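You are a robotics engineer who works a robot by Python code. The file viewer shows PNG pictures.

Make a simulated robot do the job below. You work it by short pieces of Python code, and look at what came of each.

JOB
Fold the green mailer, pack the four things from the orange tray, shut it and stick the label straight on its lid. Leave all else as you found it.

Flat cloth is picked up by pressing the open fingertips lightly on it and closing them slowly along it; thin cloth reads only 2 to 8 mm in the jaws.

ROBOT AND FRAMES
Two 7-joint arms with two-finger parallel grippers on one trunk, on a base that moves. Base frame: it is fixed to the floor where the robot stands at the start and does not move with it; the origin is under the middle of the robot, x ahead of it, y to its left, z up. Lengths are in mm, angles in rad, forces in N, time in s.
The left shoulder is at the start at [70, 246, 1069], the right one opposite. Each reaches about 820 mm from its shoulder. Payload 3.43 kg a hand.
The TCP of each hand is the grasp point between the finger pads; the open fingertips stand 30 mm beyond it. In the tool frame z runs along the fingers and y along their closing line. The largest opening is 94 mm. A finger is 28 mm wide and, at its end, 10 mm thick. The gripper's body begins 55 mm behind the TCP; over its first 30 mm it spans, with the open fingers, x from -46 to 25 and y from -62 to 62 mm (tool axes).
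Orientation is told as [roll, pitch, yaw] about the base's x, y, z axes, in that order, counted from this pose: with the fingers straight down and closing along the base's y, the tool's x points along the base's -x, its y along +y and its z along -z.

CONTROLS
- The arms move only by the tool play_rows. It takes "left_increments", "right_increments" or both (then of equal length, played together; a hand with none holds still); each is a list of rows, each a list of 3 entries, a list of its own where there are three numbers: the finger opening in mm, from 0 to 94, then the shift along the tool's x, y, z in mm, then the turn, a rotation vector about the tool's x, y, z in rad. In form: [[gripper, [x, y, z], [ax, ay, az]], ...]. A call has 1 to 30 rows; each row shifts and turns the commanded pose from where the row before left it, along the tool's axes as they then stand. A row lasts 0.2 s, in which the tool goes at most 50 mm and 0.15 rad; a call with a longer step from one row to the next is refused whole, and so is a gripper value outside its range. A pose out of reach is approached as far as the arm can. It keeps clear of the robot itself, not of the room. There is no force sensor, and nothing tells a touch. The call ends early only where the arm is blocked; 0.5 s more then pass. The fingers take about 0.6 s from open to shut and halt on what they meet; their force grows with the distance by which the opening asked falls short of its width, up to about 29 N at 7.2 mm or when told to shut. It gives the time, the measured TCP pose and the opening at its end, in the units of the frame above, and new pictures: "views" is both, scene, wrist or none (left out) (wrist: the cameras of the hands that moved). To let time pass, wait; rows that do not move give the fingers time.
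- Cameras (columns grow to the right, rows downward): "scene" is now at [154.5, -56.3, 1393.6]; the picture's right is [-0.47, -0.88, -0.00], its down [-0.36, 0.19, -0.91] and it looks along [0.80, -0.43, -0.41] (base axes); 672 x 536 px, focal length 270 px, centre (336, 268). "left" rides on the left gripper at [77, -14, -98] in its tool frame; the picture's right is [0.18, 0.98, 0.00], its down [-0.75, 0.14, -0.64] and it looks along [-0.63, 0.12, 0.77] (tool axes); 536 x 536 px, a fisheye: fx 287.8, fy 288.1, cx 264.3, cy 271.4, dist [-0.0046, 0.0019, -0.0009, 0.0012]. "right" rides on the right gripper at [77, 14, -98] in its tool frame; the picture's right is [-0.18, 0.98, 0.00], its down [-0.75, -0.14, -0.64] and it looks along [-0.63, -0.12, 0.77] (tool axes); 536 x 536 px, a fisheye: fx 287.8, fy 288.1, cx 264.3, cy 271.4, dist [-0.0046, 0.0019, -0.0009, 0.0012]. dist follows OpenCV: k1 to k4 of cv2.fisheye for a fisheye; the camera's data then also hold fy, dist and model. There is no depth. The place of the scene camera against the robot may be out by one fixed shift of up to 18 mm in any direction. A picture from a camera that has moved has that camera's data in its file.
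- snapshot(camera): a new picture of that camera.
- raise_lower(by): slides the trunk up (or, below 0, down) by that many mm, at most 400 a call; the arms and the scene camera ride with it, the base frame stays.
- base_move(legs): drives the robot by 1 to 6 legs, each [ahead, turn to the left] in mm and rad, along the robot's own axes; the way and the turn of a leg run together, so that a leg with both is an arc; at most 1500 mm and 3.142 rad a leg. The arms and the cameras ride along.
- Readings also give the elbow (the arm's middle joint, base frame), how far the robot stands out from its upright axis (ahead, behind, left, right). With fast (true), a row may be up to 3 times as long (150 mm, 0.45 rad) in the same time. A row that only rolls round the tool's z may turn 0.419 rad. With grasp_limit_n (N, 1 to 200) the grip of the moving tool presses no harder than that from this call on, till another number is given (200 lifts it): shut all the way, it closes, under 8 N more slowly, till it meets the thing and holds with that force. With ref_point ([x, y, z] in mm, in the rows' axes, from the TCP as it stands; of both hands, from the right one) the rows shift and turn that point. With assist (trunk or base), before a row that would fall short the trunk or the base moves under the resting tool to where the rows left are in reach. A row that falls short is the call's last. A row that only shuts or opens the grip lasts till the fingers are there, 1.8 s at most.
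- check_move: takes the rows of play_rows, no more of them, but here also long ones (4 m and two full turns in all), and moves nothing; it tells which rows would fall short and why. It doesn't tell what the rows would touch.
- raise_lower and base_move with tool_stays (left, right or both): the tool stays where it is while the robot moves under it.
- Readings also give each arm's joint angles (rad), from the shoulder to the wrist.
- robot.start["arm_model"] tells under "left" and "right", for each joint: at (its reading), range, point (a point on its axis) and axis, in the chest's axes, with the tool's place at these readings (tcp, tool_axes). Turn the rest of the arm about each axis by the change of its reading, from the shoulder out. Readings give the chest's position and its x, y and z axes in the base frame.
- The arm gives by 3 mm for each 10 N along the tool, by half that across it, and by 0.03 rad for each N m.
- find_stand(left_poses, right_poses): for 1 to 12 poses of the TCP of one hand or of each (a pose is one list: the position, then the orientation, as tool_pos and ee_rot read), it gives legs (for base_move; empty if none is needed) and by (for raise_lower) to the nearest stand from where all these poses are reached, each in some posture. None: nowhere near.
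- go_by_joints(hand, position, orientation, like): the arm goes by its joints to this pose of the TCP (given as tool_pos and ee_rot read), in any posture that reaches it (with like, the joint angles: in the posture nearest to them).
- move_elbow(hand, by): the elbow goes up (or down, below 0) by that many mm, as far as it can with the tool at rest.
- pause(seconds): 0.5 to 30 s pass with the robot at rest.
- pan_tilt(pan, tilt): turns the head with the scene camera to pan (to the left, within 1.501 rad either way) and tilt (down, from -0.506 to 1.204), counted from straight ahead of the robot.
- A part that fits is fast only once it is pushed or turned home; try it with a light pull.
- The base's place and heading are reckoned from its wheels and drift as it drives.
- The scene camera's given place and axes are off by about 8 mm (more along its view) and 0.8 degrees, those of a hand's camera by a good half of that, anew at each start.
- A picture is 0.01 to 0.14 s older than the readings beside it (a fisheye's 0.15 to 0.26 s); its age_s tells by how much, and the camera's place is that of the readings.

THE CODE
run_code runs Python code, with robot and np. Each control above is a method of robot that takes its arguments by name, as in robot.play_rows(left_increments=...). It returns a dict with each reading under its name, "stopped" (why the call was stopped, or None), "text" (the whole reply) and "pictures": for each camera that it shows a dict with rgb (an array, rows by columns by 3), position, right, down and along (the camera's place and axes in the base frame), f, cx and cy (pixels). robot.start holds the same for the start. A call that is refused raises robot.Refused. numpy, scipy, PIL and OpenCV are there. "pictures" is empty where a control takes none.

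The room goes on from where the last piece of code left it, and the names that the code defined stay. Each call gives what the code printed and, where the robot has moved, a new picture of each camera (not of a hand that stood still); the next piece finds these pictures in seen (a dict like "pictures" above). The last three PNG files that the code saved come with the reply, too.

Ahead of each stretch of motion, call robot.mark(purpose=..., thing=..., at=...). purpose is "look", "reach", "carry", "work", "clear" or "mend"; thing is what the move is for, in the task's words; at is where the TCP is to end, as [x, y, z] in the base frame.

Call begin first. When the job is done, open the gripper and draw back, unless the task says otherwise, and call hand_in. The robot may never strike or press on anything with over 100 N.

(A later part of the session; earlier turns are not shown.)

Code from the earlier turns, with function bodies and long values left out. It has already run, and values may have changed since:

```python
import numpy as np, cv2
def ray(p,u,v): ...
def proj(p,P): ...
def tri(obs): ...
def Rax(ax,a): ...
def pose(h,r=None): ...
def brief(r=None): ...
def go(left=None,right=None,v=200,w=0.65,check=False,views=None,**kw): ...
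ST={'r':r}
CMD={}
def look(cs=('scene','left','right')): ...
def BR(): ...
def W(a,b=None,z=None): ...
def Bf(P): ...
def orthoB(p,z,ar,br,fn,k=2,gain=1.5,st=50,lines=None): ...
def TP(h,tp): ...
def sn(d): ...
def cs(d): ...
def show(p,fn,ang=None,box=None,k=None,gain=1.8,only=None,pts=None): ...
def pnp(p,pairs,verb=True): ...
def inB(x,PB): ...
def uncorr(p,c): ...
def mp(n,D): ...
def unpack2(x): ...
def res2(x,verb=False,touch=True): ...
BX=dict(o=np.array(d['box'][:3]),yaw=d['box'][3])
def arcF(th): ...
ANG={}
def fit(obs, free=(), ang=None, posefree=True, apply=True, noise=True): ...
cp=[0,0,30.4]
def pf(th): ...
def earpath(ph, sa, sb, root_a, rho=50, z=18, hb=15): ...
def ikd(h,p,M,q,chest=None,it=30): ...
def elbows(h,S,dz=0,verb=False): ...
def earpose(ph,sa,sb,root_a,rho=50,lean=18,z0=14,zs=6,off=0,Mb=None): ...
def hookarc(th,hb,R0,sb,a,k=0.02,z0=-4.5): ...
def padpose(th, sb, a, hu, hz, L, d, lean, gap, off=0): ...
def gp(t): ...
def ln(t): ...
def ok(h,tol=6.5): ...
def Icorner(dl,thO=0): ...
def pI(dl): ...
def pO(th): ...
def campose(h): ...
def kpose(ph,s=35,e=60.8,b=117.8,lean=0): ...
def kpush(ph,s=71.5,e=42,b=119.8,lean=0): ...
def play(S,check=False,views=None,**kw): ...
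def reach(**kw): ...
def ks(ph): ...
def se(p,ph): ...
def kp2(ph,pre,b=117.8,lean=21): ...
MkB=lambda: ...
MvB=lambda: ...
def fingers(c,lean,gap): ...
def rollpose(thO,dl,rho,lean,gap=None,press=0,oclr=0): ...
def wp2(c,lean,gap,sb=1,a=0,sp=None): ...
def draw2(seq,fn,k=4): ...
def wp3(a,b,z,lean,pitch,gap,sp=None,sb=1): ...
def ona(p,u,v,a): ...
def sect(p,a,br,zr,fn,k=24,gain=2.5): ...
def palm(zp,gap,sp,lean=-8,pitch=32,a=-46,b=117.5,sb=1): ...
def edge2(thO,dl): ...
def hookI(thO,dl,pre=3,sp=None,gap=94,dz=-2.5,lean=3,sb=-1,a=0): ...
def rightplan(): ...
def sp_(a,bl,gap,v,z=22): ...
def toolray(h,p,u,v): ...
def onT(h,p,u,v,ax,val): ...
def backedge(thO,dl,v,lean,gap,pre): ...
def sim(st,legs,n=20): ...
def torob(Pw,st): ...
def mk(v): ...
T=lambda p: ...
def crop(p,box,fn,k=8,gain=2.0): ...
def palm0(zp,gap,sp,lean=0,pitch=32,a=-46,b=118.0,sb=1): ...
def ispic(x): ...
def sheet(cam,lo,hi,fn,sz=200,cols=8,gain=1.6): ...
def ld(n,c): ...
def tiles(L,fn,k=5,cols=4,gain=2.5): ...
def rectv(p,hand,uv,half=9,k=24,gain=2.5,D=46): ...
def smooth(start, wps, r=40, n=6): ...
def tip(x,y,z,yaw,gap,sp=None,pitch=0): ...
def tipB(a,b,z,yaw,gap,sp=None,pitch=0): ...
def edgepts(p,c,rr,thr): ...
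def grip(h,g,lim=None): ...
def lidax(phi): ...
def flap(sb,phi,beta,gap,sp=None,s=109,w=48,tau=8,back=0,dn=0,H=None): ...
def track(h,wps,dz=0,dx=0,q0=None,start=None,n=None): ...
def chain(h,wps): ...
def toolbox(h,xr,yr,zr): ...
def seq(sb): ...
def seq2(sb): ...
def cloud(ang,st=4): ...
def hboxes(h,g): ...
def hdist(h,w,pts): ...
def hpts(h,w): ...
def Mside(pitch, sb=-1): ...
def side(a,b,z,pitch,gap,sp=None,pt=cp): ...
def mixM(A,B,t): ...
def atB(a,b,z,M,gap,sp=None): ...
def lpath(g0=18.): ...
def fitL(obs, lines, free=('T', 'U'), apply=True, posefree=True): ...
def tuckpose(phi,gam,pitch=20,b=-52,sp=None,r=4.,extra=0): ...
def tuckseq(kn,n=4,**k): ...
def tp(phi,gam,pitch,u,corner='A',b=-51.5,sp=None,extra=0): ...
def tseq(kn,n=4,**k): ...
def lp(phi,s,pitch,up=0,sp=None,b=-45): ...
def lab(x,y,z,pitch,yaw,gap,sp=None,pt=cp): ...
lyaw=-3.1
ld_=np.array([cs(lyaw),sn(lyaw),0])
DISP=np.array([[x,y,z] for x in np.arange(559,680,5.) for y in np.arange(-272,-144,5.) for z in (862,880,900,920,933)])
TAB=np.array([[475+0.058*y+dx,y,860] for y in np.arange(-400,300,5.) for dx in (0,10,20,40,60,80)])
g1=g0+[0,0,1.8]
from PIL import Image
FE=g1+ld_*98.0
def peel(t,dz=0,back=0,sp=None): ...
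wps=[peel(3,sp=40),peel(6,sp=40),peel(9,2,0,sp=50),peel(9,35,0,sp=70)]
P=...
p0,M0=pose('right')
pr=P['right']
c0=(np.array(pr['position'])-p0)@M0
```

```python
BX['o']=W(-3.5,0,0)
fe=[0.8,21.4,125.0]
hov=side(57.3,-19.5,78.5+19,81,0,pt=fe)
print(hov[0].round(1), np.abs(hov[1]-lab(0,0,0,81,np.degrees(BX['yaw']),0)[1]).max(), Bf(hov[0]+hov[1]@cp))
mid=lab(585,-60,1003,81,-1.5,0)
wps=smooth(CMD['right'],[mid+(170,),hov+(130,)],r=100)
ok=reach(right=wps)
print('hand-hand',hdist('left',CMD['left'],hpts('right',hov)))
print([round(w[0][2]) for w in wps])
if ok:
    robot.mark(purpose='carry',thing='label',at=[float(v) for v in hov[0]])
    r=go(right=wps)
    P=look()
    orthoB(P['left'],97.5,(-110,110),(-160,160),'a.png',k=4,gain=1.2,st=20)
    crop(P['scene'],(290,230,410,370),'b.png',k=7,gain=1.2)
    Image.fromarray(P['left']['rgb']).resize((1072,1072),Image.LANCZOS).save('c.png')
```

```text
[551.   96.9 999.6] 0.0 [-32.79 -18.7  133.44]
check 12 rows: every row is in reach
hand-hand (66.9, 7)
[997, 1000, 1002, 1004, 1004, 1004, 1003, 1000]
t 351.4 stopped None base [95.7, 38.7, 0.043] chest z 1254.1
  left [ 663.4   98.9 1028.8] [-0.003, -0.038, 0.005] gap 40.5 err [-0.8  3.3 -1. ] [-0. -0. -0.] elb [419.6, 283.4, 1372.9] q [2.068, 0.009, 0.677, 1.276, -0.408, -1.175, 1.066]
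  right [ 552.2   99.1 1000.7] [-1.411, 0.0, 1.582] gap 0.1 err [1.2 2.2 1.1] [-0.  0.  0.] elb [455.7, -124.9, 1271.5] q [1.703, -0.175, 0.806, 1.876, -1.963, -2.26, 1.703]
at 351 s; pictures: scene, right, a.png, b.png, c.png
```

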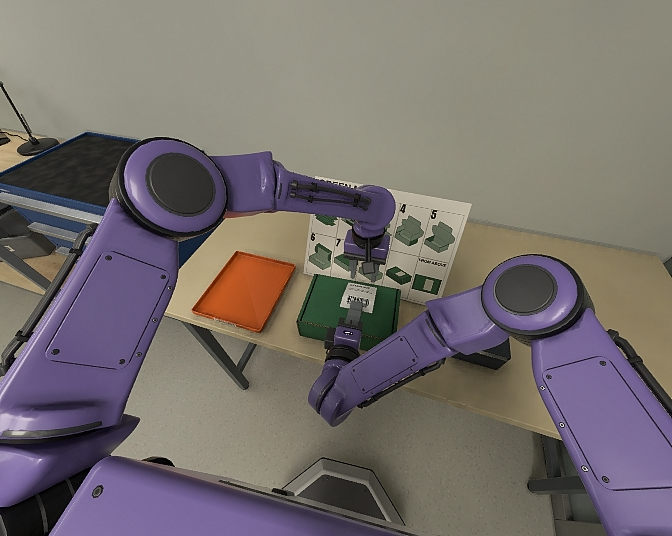

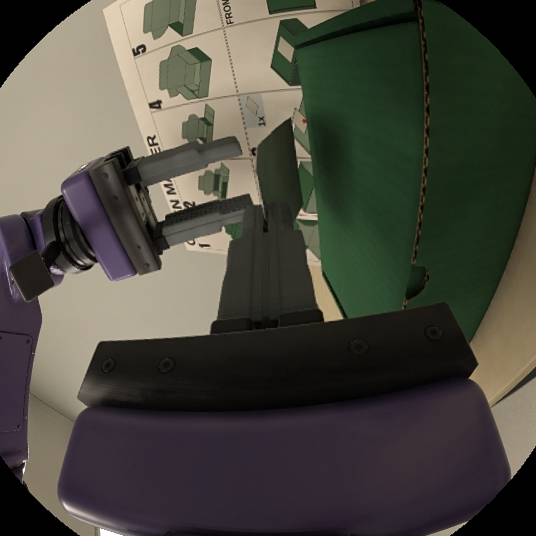

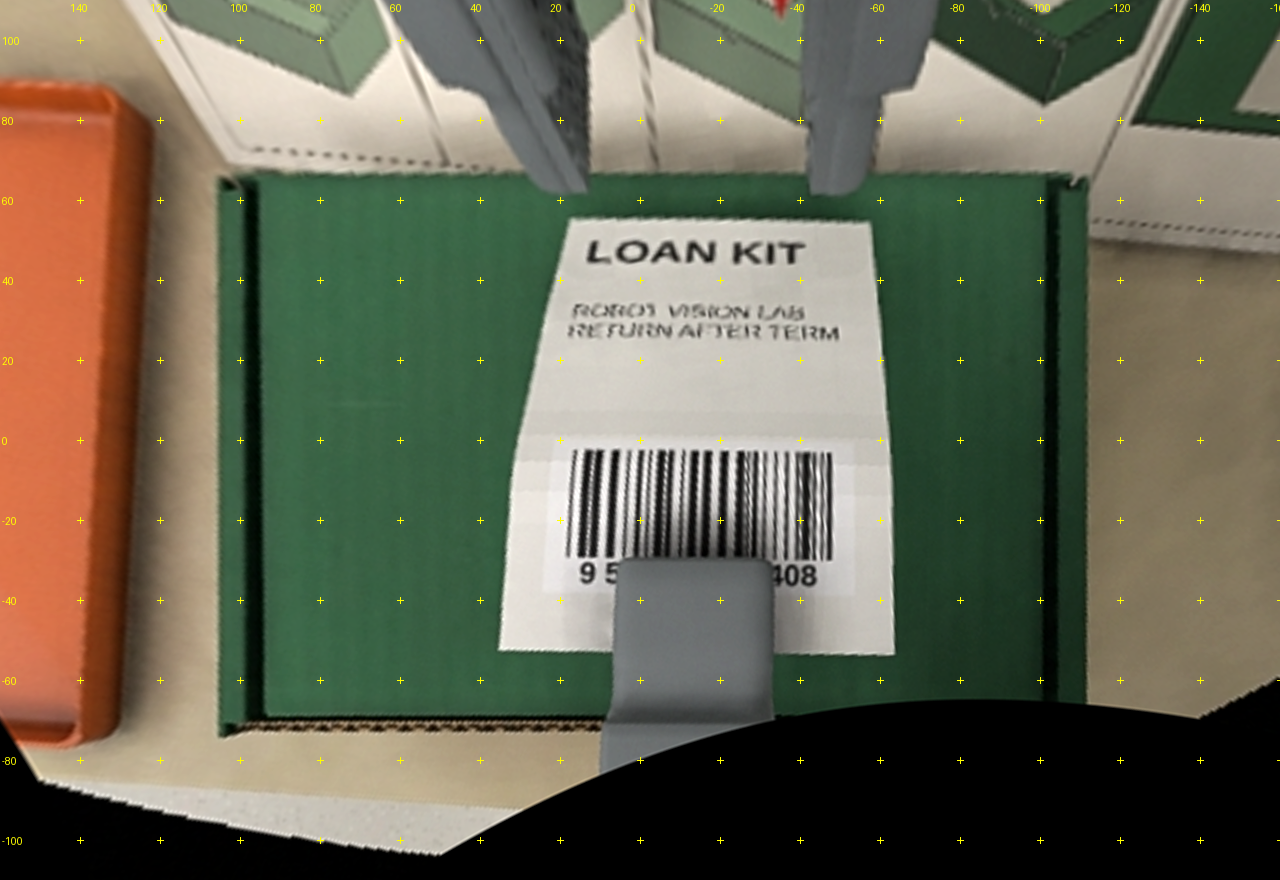

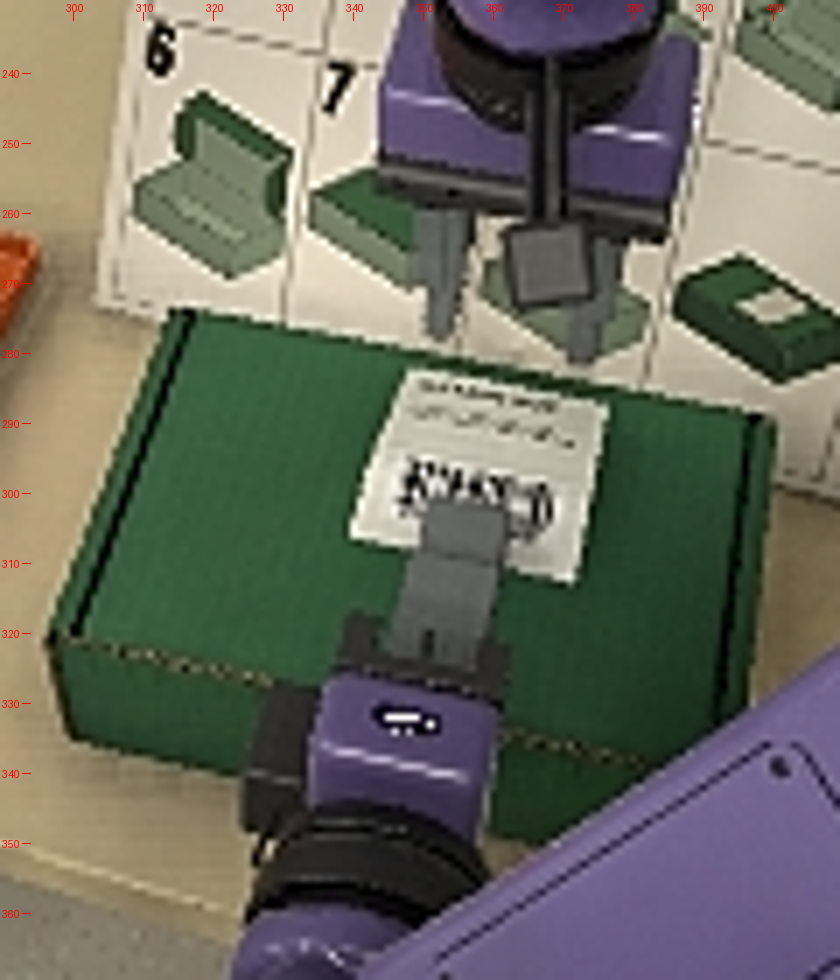

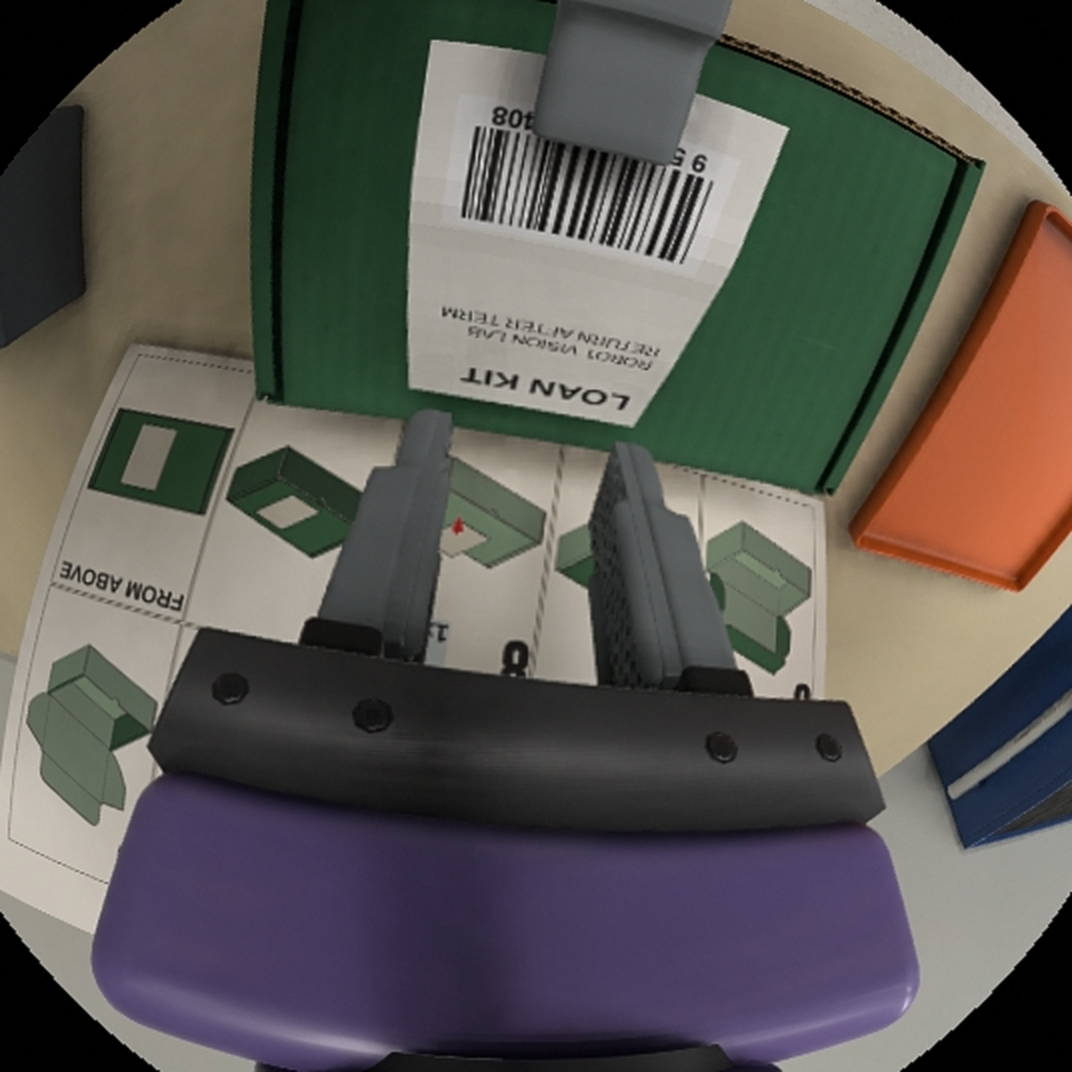

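```python
from scipy.ndimage import map_coordinates
def edge(p,z,A,B_,w=4,n=25,ch=None):
    # subpixel edge near the line A-B (box coords a,b) on the plane z; returns points
    g=p['rgb'].astype(float); g=g.mean(2) if ch is None else g[...,ch]
    A=np.array(A,float);B_=np.array(B_,float); d=(B_-A)/np.linalg.norm(B_-A); nn=np.array([-d[1],d[0]]); s=np.linspace(-w,w,int(w*20)+1); out=[]
    for t in np.linspace(0,1,n):
        q=A+(B_-A)*t+s[:,None]*nn; uv=np.array([proj(p,W(a,b,z)) for a,b in q])
        v=map_coordinates(g,[uv[:,1],uv[:,0]],order=1); dv=np.abs(np.gradient(v)); dv=np.maximum(dv-.4*dv.max(),0)
        out.append(A+(B_-A)*t+nn*(dv@s/dv.sum()))
    return np.array(out)
def lineA(E): c=np.polyfit(E[:,1],E[:,0],1); return round(float(E[:,0].mean()),2),round(float(-np.degrees(np.arctan(c[0]))),2),round(float(np.std(E[:,0]-np.polyval(c,E[:,1]))),2)
def lineB(E): c=np.polyfit(E[:,0],E[:,1],1); return round(float(E[:,1].mean()),2),round(float(np.degrees(np.arctan(c[0]))),2),round(float(np.std(E[:,1]-np.polyval(c,E[:,0]))),2)
pl=P['left']
print('box back',lineA(np.vstack([edge(pl,78.5,(78,100),(78,45),3,ch=0),edge(pl,78.5,(78,5),(78,-35),3,ch=0),edge(pl,78.5,(78,-70),(78,-100),3,ch=0)])))
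print('box left',lineB(edge(pl,78.5,(-70,121.5),(70,121.5),3,ch=0)),'right',lineB(edge(pl,78.5,(-60,-121.5),(60,-121.5),3,ch=0)))
print('lid left',lineB(edge(pl,78.5,(-65,109),(70,109),2.2,ch=1)),'right',lineB(edge(pl,78.5,(-60,-109),(65,-109),2.2,ch=1)))
print('far',lineA(edge(pl,97.5,(55.3,14),(54.7,-54),3,ch=0)))
En=np.vstack([edge(pl,97.5,(-52.5,32),(-52.8,10),3,ch=0),edge(pl,97.5,(-53.3,-38),(-53.6,-60),3,ch=0)]); print('near',lineA(En))
cam=Bf(pl['position']); print(cam)
def up(q,z0,z): return cam+(np.r_[q,z0]-cam)*(z-cam[2])/(z0-cam[2])
print('near sides',lineB(edge(pl,138,(-45,21),(-20,21),4,ch=0)),lineB(edge(pl,138,(-45,-56),(-20,-56),4,ch=0)))
crop(P['right'],(235,100,335,250),'b.png',k=7,gain=1.6)
uvl=proj(pl,W(55.4,17.5,97.5)); uvr=proj(pl,W(54.6,-57.6,97.5))
for uv,ur in [(uvr,(291.5,117.5)),(uvl,(303.3,204.5))]:
    X=tri([(pl,*uv),(P['right'],*ur)]); print(Bf(X[0]).round(1),X[1])
```

```text
box back (78.59, -0.01, 0.23)
box left (121.39, 0.09, 0.11) right (-120.85, -0.15, 0.09)
lid left (109.28, 0.66, 0.11) right (-108.78, -0.42, 0.07)
far (55.16, -0.68, 0.18)
near (-53.08, -0.7, 0.11)
[-34.42 -32.12 263.  ]
near sides (17.74, -3.74, 0.08) (-55.56, 0.85, 0.06)
[ 54.1 -56.6  97.8] [1. 1.]
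[54.9 18.5 97.5] [1.1 1.1]
at 351 s; pictures: b.png
```

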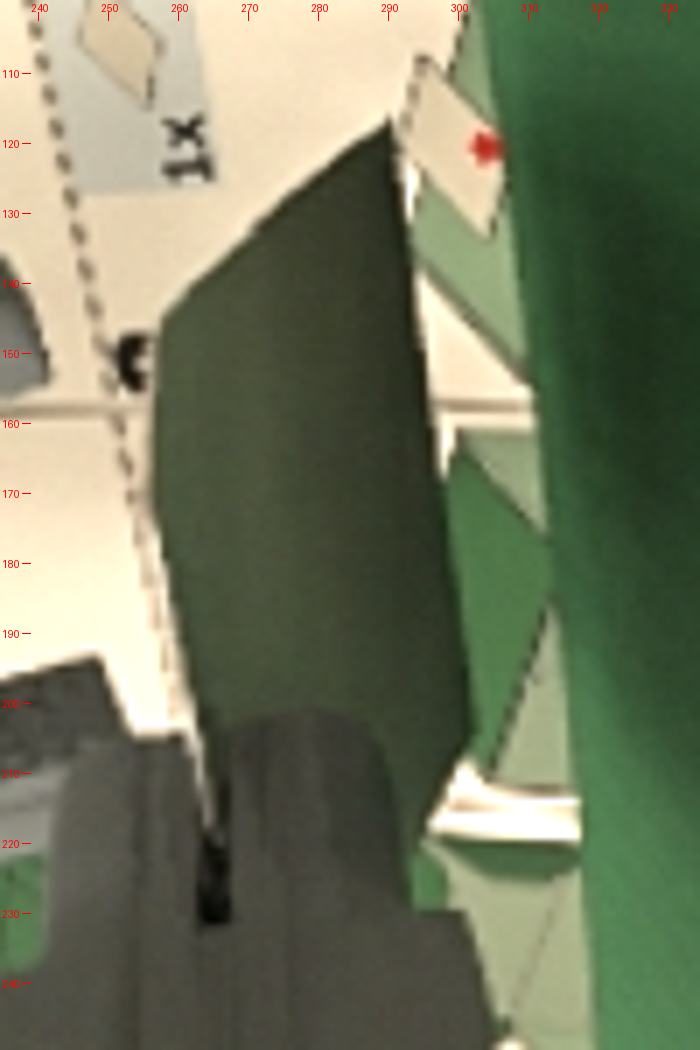

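```python
Z7=Rax([0,0,1],np.radians(0.7)); piv=W(55,-20,0)
def lp(a,z,gap=0,sp=None,pitch=81,b=-18.7):
    w=side(a,b,z,pitch,gap); p=Z7@(w[0]-piv)+piv+BR()@np.array([0,0.8,0]); o=(p,Z7@w[1],float(gap)); return o+(sp,) if sp else o
wps=[lp(-31.8,120,sp=45),lp(-31.8,114,sp=25),lp(-34.9,107.5,sp=30),lp(-37.3,100,sp=35),lp(-38.5,93,sp=30)]
print([Bf(w[0]+w[1]@cp).round(1) for w in wps])
hp=Bf(hpts('right',lp(-38.5,93,7))); m=(hp[:,0]>-80); print('lowest over box',hp[m][:,2].min())
if reach(right=wps):
    robot.mark(purpose='carry',thing='label',at=[float(v) for v in wps[-1][0]])
    r=go(right=wps)
    P=look()
    orthoB(P['left'],78.5,(-110,110),(-160,160),'a.png',k=4,gain=1.2,st=20)
    crop(P['right'],(200,60,400,300),'b.png',k=4,gain=1.8)
```

```text
[array([-31.8, -19. , 120. ]), array([-31.8, -19. , 114. ]), array([-34.9, -19. , 107.5]), array([-37.3, -19. , 100. ]), array([-38.5, -19. ,  93. ])]
lowest over box 77.71351277041674
check 8 rows: every row is in reach
t 353.4 stopped None base [95.7, 38.7, 0.043] chest z 1247.5
  left [ 663.5   99.1 1029.1] [-0.003, -0.038, 0.005] gap 40.5 err [-0.7  3.5 -0.7] [-0. -0. -0.] elb [418.9, 284.9, 1370.9] q [2.08, 0.012, 0.681, 1.278, -0.4, -1.187, 1.068]
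  right [545.5  97.1 961.8] [-1.409, 0.001, 1.592] gap 0.1 err [0.2 1.  2.6] [-0.    0.01  0.  ] elb [453.8, -109.7, 1243.5] q [1.63, -0.218, 0.738, 1.815, -1.995, -2.257, 1.749]
at 353 s; pictures: scene, right, a.png, b.png
```

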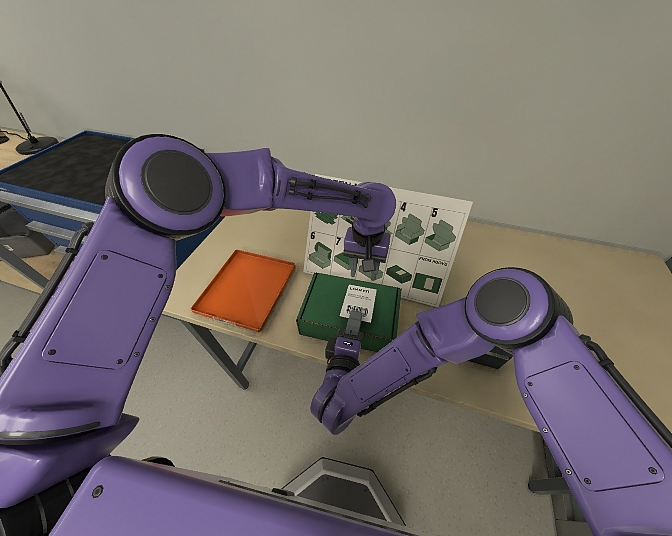

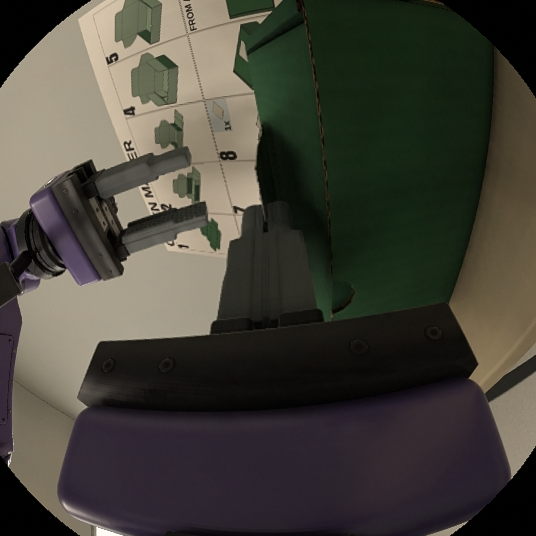

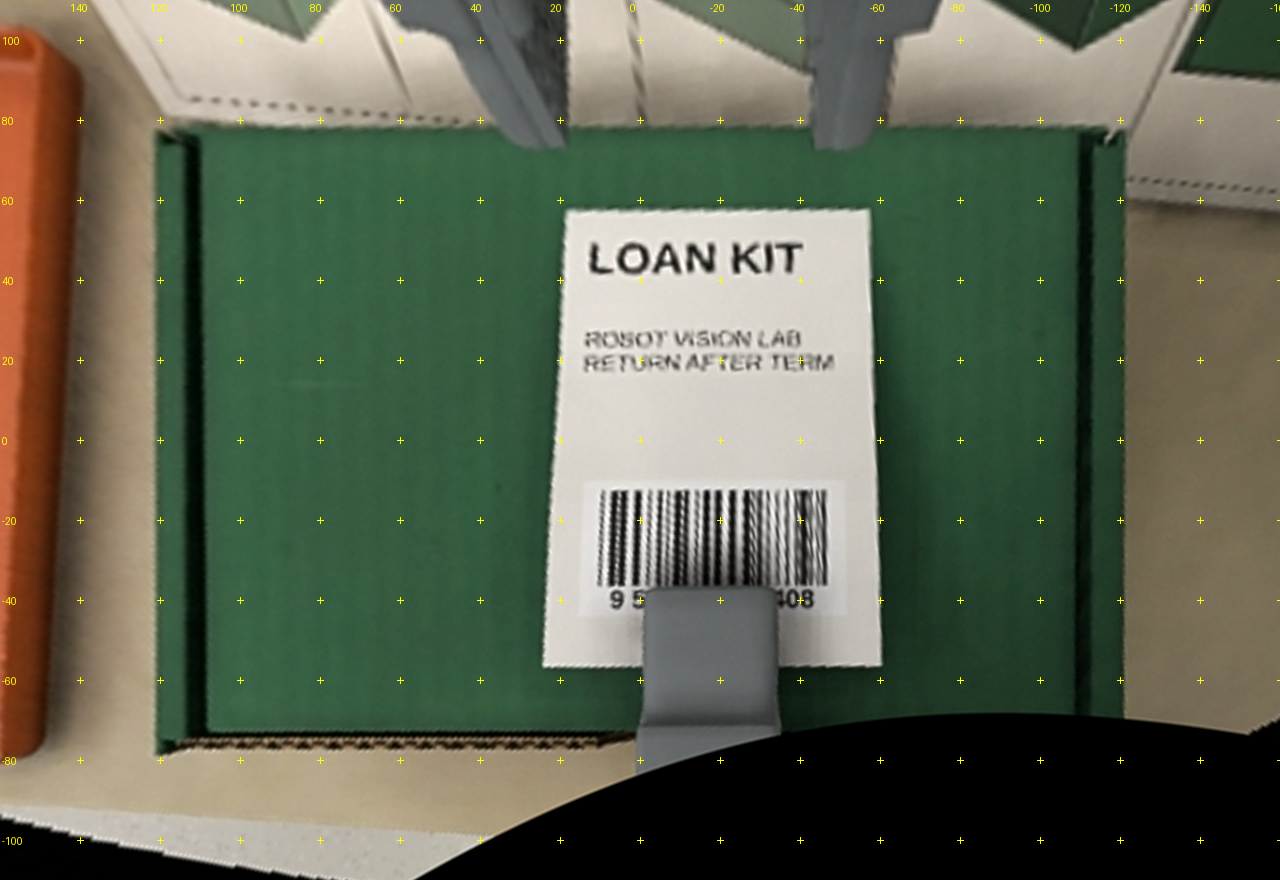

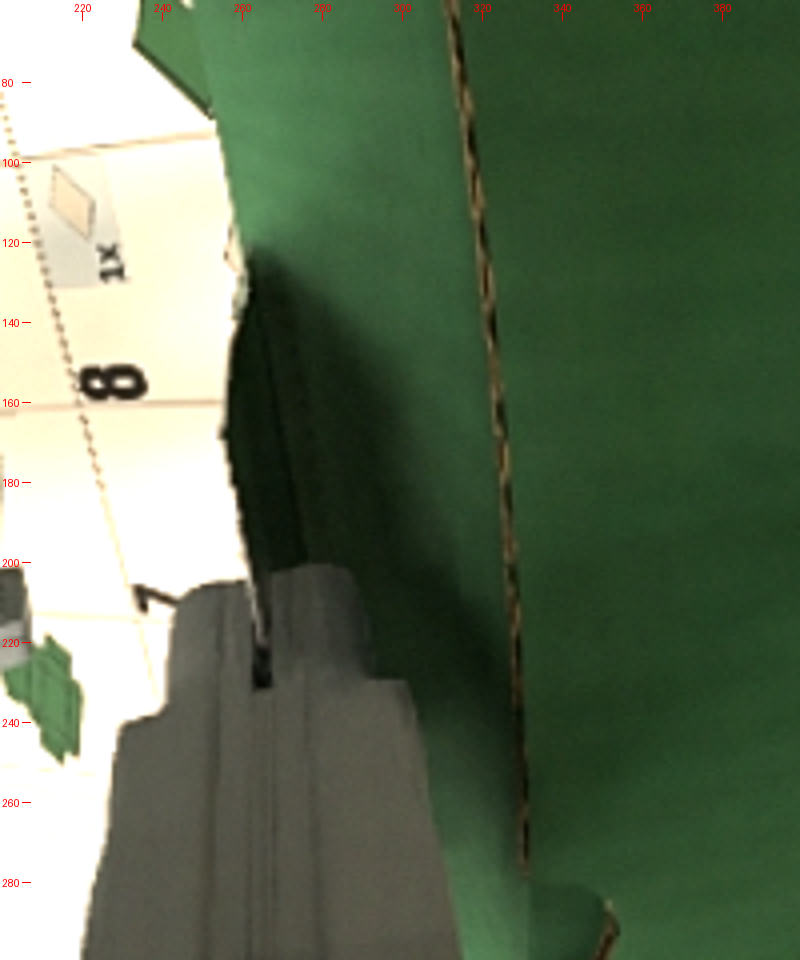

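```python
wl=[tipB(40,-21.8,88,0,40,110),tipB(40,-21.8,75.5,0,40,30)]
print(hdist('left',wl[-1],hpts('right',CMD['right'])))
if reach(left=wl):
    robot.mark(purpose='work',thing='label',at=[float(v) for v in wl[-1][0]])
    r=go(left=wl)
    print(TP('left',cp))
    P=look()
    orthoB(P['left'],78.5,(-110,110),(-160,160),'a.png',k=4,gain=1.2,st=20)
    crop(P['right'],(200,60,400,300),'b.png',k=4,gain=1.8)
```

```text
(54.6, 7)
check 6 rows: every row is in reach
t 355.0 stopped None base [95.7, 38.7, 0.043] chest z 1248.1
  left [653.7  99.  969.6] [-0.002, -0.002, 0.005] gap 40.5 err [-0.1  4.3  2.3] [-0. -0. -0.] elb [429.6, 275.2, 1340.1] q [1.974, -0.026, 0.632, 1.257, -0.428, -1.098, 1.042]
  right [545.8  97.2 961.8] [-1.409, 0.001, 1.594] gap 0.1 err [0.5 1.1 2.6] [-0.    0.01  0.  ] elb [453.8, -109.7, 1243.5] q [1.63, -0.22, 0.737, 1.813, -1.998, -2.251, 1.747]
[ 39.99 -17.53  77.8 ]
at 355 s; pictures: scene, left, a.png, b.png
```

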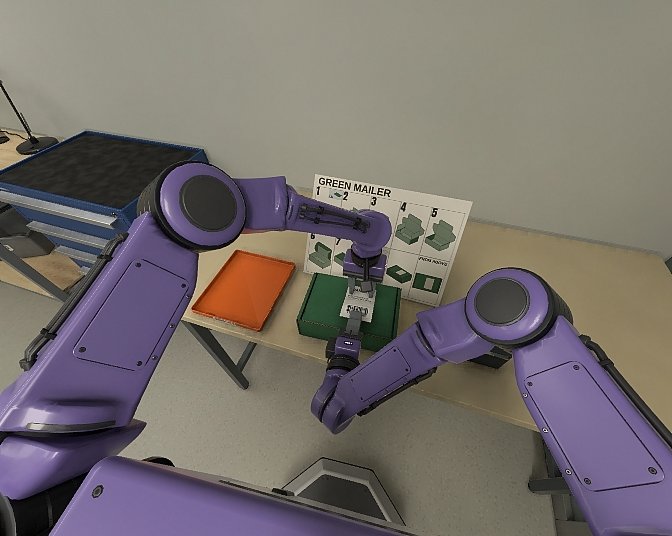

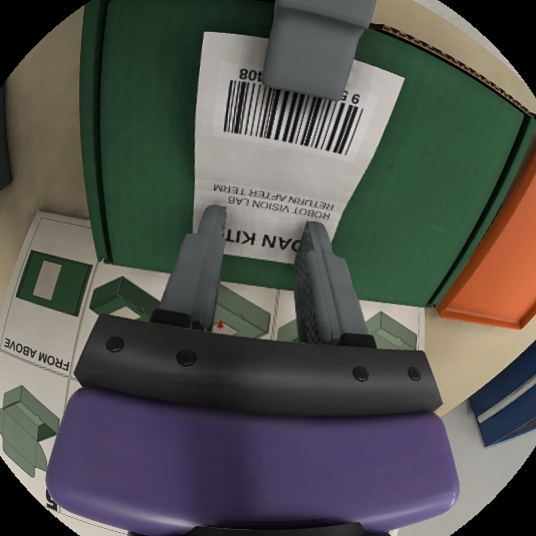

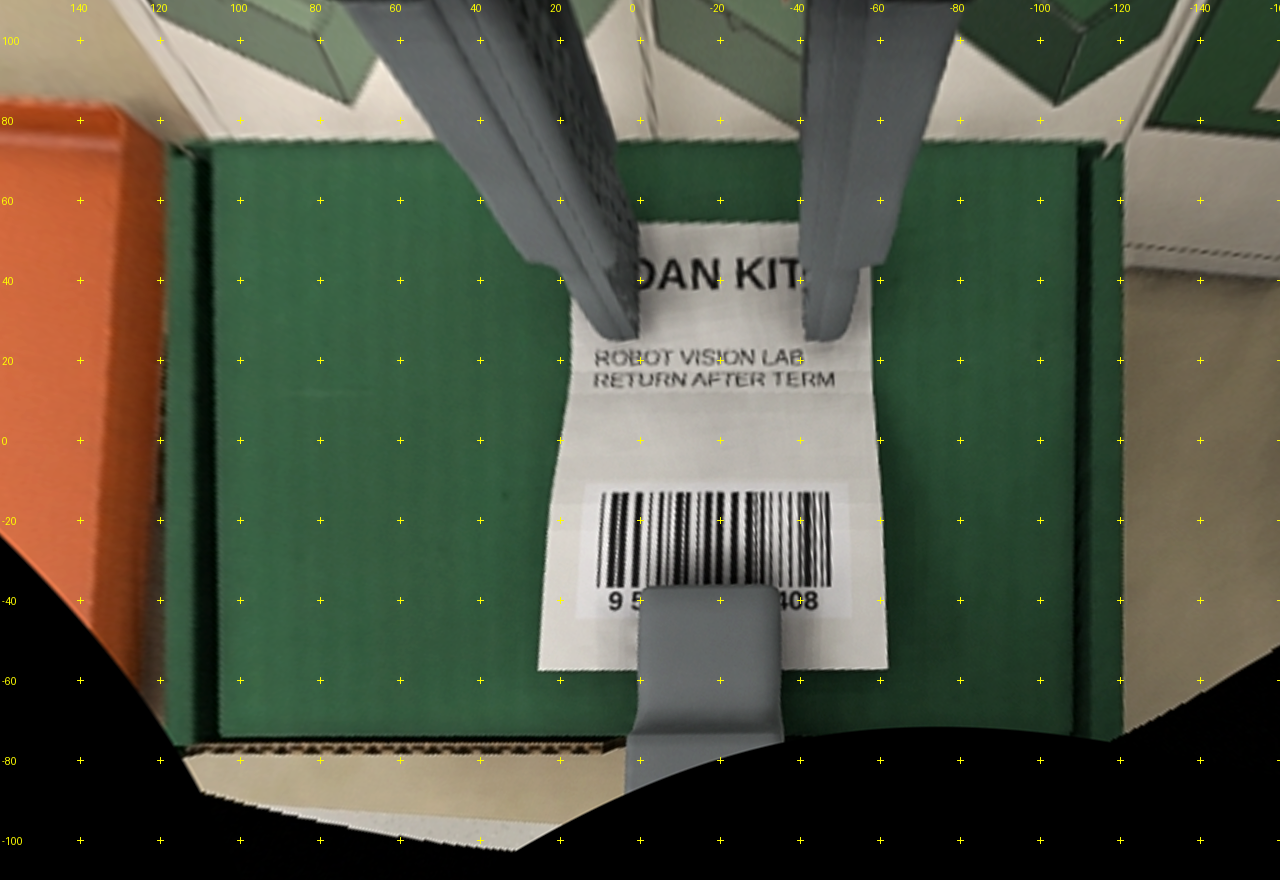

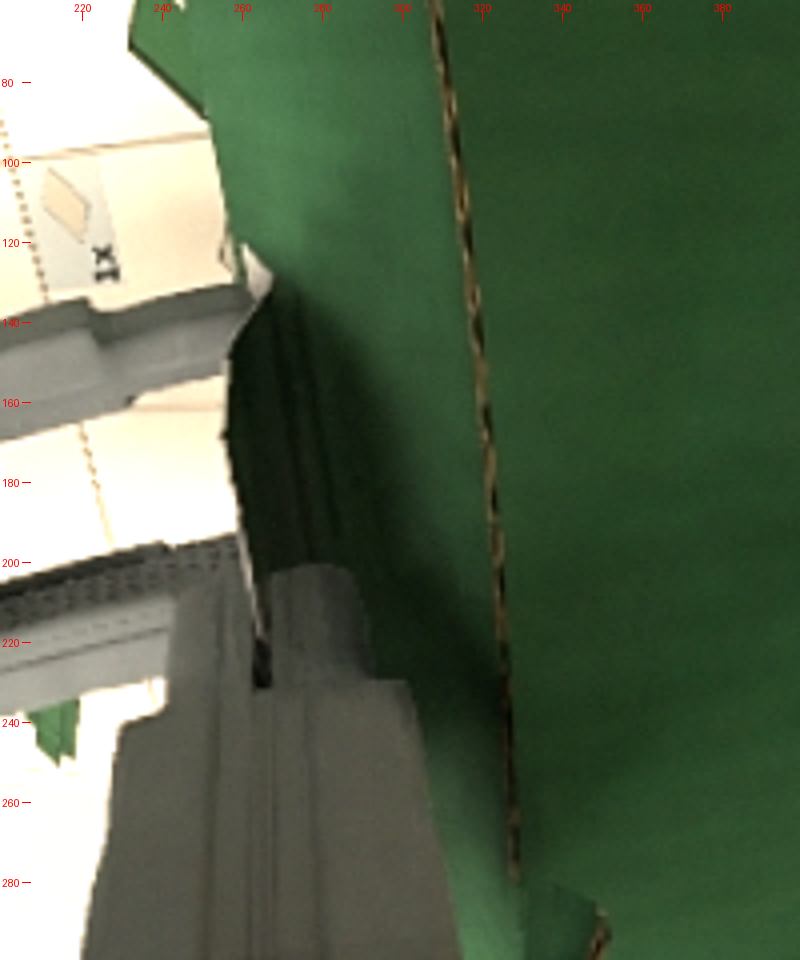

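```python
w0=lp(-38.5,93,7)
def back(d,up=0,gap=7,sp=None):
    o=(w0[0]-w0[1][:,2]*d+np.array([0,0,up]),w0[1],float(gap)); return o+(sp,) if sp else o
rest=lab(500,-50,1015,81,0,30,170)
wps=[back(26,0,7,45)]+smooth(back(26),[back(62,6,10,110),rest],r=25)
print(reach(right=wps))
print([hdist('left',CMD['left'],hpts('right',w))[0] for w in wps])
for a in (12,-16,-42): print(a,hdist('left',tipB(a,-21.8,73,0,40),hpts('right',rest)))
print('disp',min(hdist('right',w,DISP)[0] for w in wps),'tab',min(hdist('right',w,TAB)[0] for w in wps))
if reach(right=wps):
    robot.mark(purpose='clear',thing='label',at=[float(v) for v in rest[0]])
    grip('right',7)
    r=go(right=wps)
    P=look()
    orthoB(P['left'],78,(-110,110),(-160,160),'a.png',k=4,gain=1.2,st=20)
    crop(P['scene'],(290,230,410,370),'b.png',k=7,gain=1.2)
```

```text
check 10 rows: every row is in reach
True
[76.5, 76.6, 77.5, 76.5, 75.3, 74.0, 72.4, 70.5, 107.5]
12 (98.4, 7)
-16 (94.0, 5)
-42 (78.3, 5)
disp 119.2 tab 55.6
check 10 rows: every row is in reach
gap 6.7 t 355.7
t 358.6 stopped None base [95.7, 38.7, 0.043] chest z 1248.0
  left [653.8  99.  969.6] [0.0, -0.002, 0.005] gap 40.5 err [-0.   4.3  2.3] [ 0. -0. -0.] elb [428.7, 274.5, 1340.9] q [1.972, -0.026, 0.632, 1.255, -0.428, -1.098, 1.042]
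  right [ 468.7  -48.2 1020.7] [-1.408, 0.0, 1.569] gap 29.3 err [-1.3  1.8  0.9] [ 0.    0.01 -0.  ] elb [440.0, -124.0, 1338.6] q [1.974, -0.185, 0.569, 2.442, -1.524, -2.637, 2.473]
at 359 s; pictures: scene, right, a.png, b.png
```

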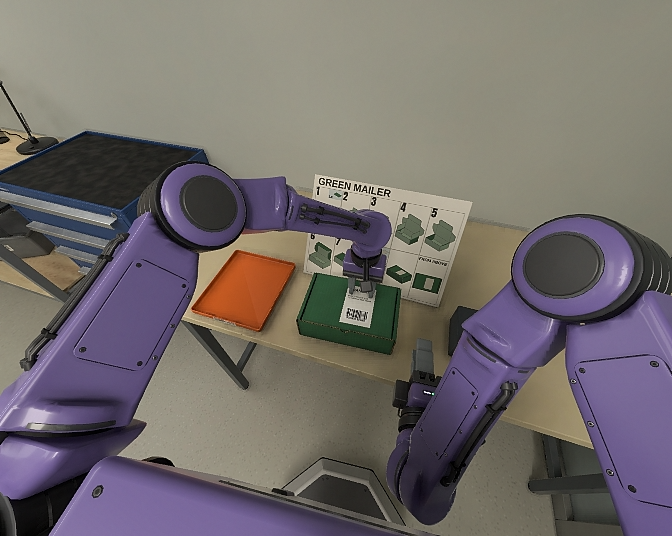

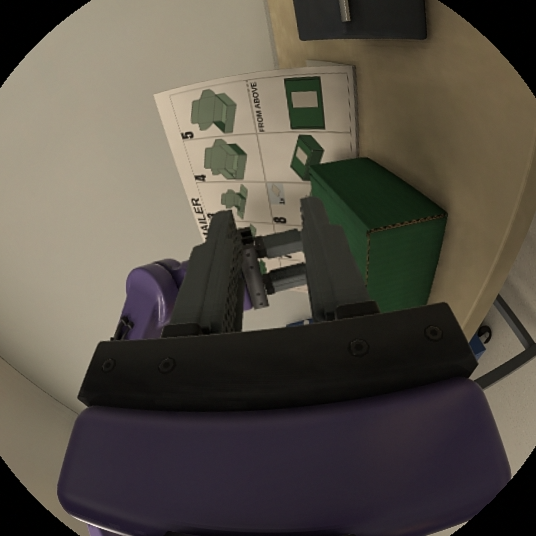

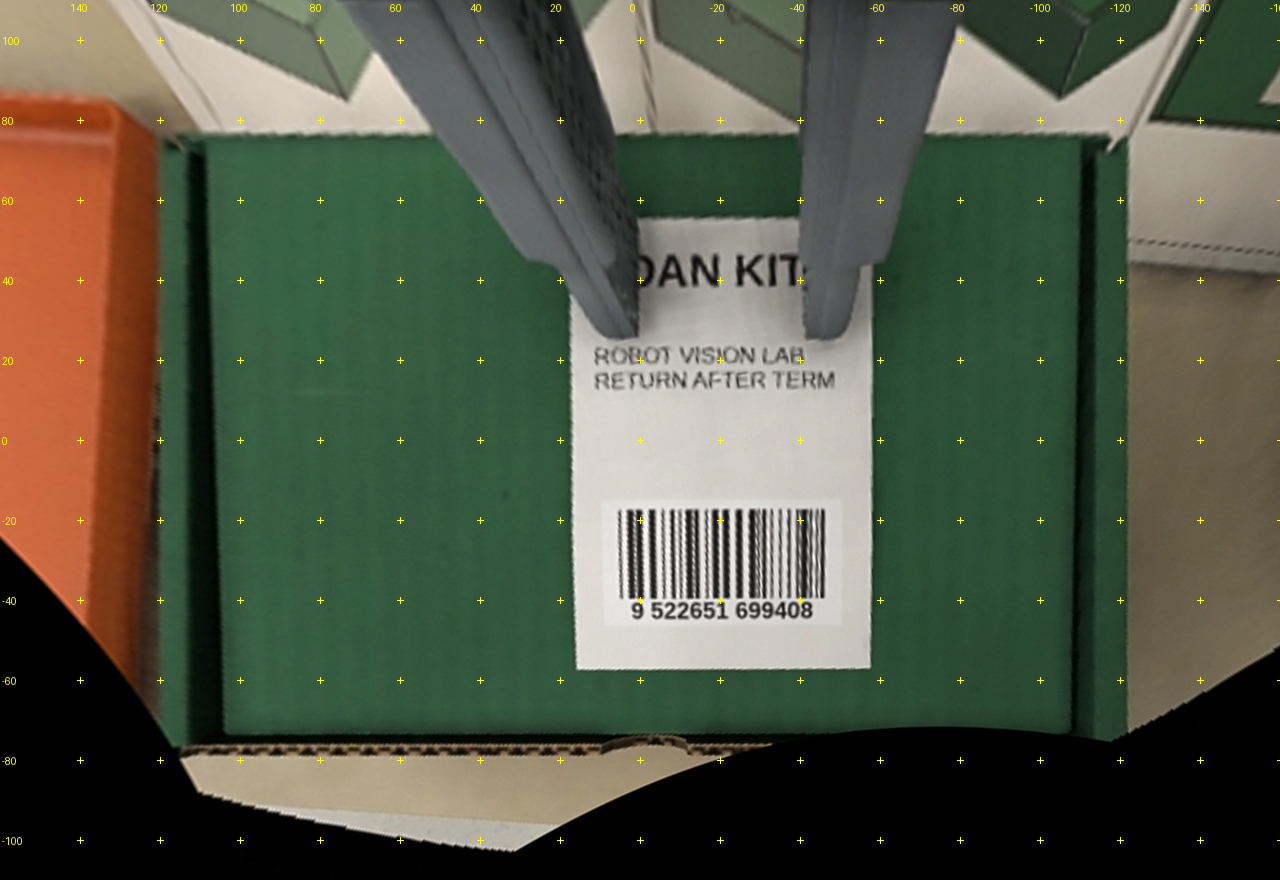

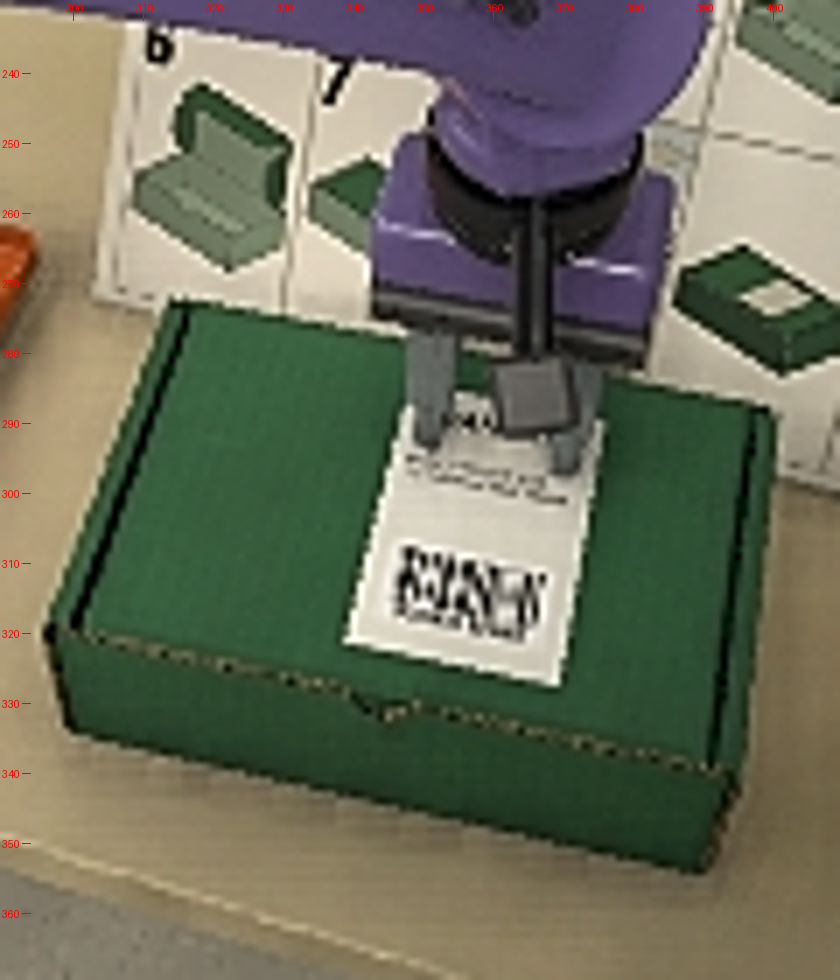

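```python
wl=smooth(CMD['left'],[tipB(40,-23,90,0,40,60),tipB(0,-23,90,0,40,110),tipB(0,-23,82,0,40,60)],r=[5,5,0],n=2)+[tipB(0,-23,71.5,0,40,30)]
if reach(left=wl):
    robot.mark(purpose='work',thing='label',at=[float(v) for v in wl[-1][0]])
    r=go(left=wl)
    print(TP('left',cp))
    P=look()
    orthoB(P['left'],75,(-110,110),(-160,160),'a.png',k=4,gain=1.2,st=20)
    crop(P['scene'],(290,230,410,370),'b.png',k=7,gain=1.2)
```

```text
check 7 rows: every row is in reach
t 360.2 stopped None base [95.7, 38.7, 0.043] chest z 1248.6
  left [612.1  95.7 968.5] [0.0, -0.009, 0.005] gap 40.5 err [-1.7  2.6  5.2] [ 0.   -0.01 -0.  ] elb [420.1, 275.9, 1367.3] q [2.073, -0.023, 0.602, 1.466, -0.471, -0.963, 1.093]
  right [ 467.5  -48.9 1020.2] [-1.41, -0.002, 1.569] gap 29.3 err [-2.5  1.1  0.4] [ 0.  0. -0.] elb [440.0, -124.0, 1338.6] q [1.974, -0.187, 0.569, 2.44, -1.524, -2.637, 2.473]
[ -1.43 -20.41  76.7 ]
at 360 s; pictures: scene, left, a.png, b.png
```

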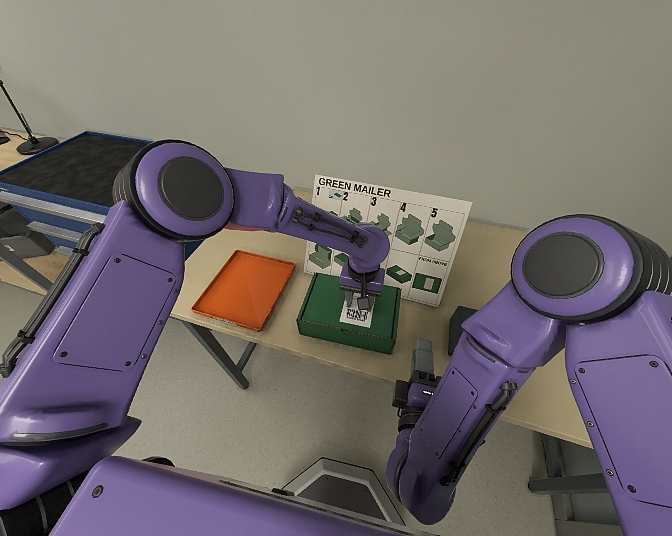

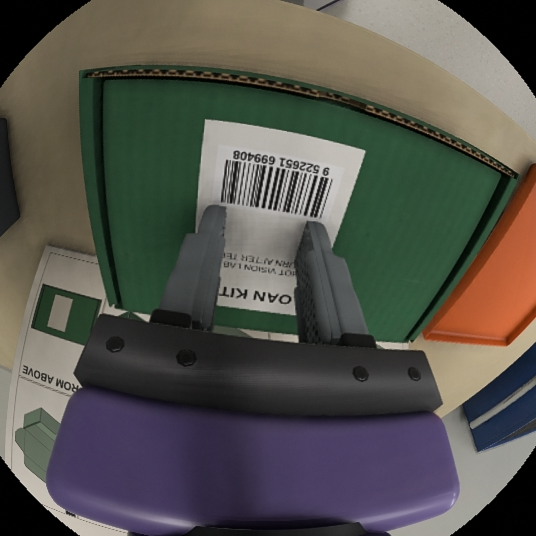

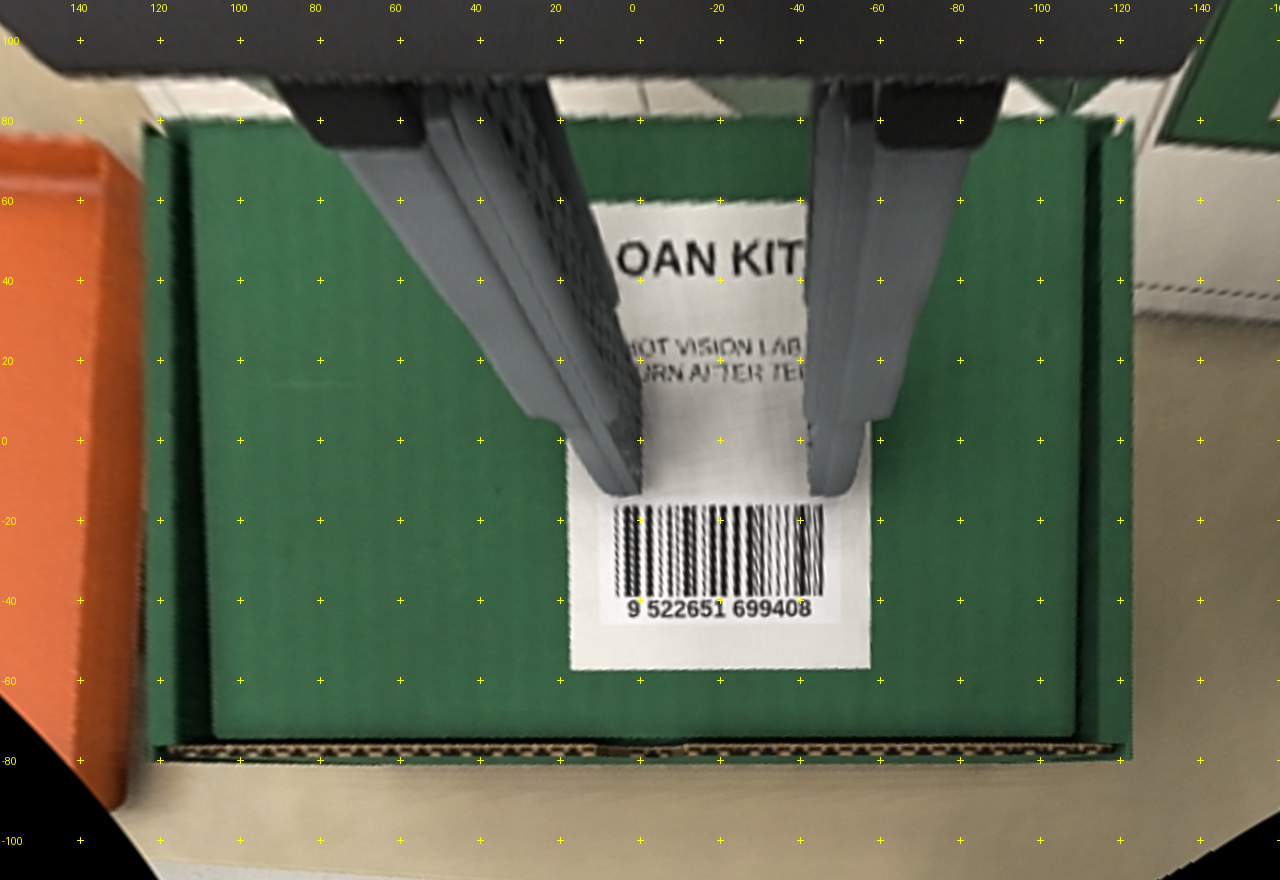

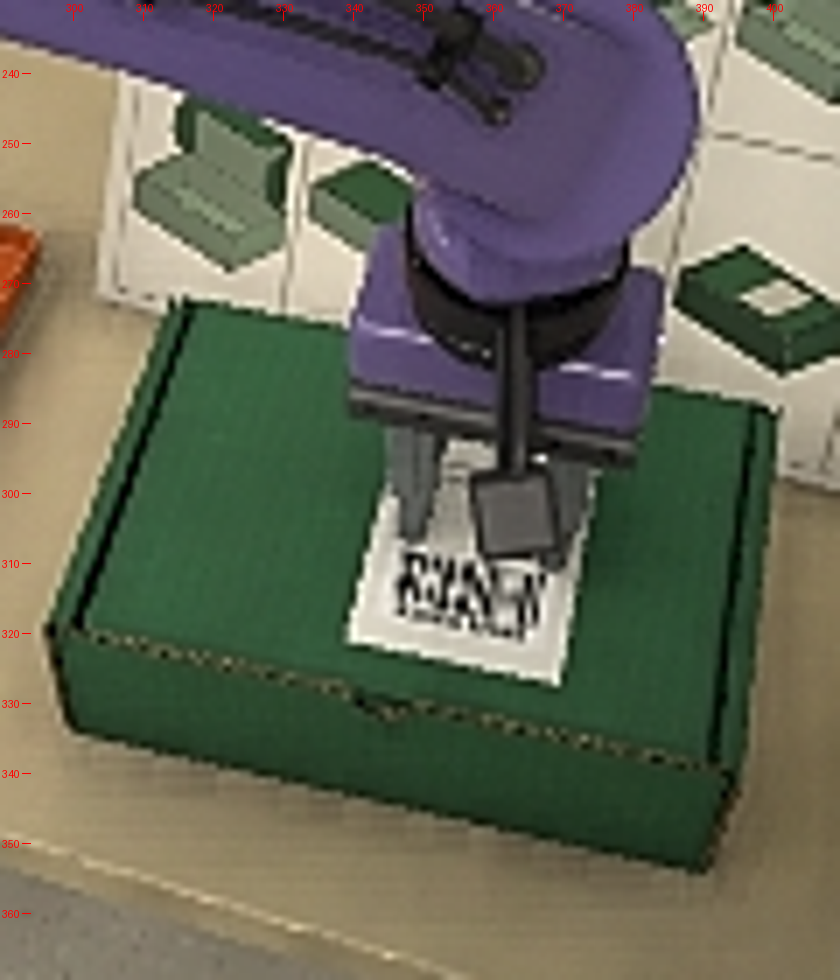

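```python
wl=smooth(CMD['left'],[tipB(0,-23,89,0,40,60),tipB(-39,-23,89,0,40,110),tipB(-39,-23,81,0,40,60)],r=[5,5,0],n=2)+[tipB(-39,-23,71.3,0,40,30)]
if reach(left=wl):
    robot.mark(purpose='work',thing='label',at=[float(v) for v in wl[-1][0]])
    r=go(left=wl)
    print(TP('left',cp))
    if not ST['r']['stopped']:
        up_=tipB(-25,15,190,0,60,170)
        wl=smooth(CMD['left'],[tipB(-39,-23,105,0,40,90),up_],r=15,n=3)
        if reach(left=wl):
            robot.mark(purpose='clear',thing='green mailer',at=[float(v) for v in up_[0]])
            r=go(left=wl)
    P=look()
    orthoB(P['left'],77.5,(-110,110),(-160,160),'a.png',k=4,gain=1.2,st=20)
    crop(P['scene'],(290,230,410,370),'b.png',k=7,gain=1.2)
    crop(P['right'],(280,130,470,330),'c.png',k=5,gain=2.2)
```

```text
check 7 rows: every row is in reach
t 361.9 stopped None base [95.7, 38.7, 0.043] chest z 1246.4
  left [574.   95.  966.8] [0.0, -0.009, 0.005] gap 40.5 err [-0.8  2.2  3.7] [ 0.   -0.01 -0.  ] elb [410.1, 278.0, 1389.6] q [2.157, -0.019, 0.593, 1.642, -0.518, -0.864, 1.155]
  right [ 467.4  -48.7 1020.3] [-1.41, 0.0, 1.569] gap 29.3 err [-2.6  1.3  0.5] [ 0.  0. -0.] elb [442.1, -124.2, 1336.0] q [1.977, -0.183, 0.572, 2.445, -1.524, -2.635, 2.47]
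[-39.53 -20.77  75.  ]
check 6 rows: every row is in reach
t 363.7 stopped None base [95.7, 38.7, 0.043] chest z 1247.1
  left [ 586.3  132.8 1080.9] [0.0, 0.002, 0.007] gap 60.3 err [-2.2  1.9 -0.9] [-0.  0. -0.] elb [367.9, 326.1, 1440.4] q [2.379, 0.168, 0.654, 1.691, -0.356, -1.15, 1.11]
  right [ 468.9  -48.5 1019.8] [-1.408, -0.002, 1.569] gap 29.3 err [-1.1  1.5  0. ] [ 0.    0.01 -0.  ] elb [442.1, -124.2, 1336.0] q [1.977, -0.183, 0.572, 2.445, -1.524, -2.635, 2.47]
at 364 s; pictures: scene, left, a.png, b.png, c.png
```

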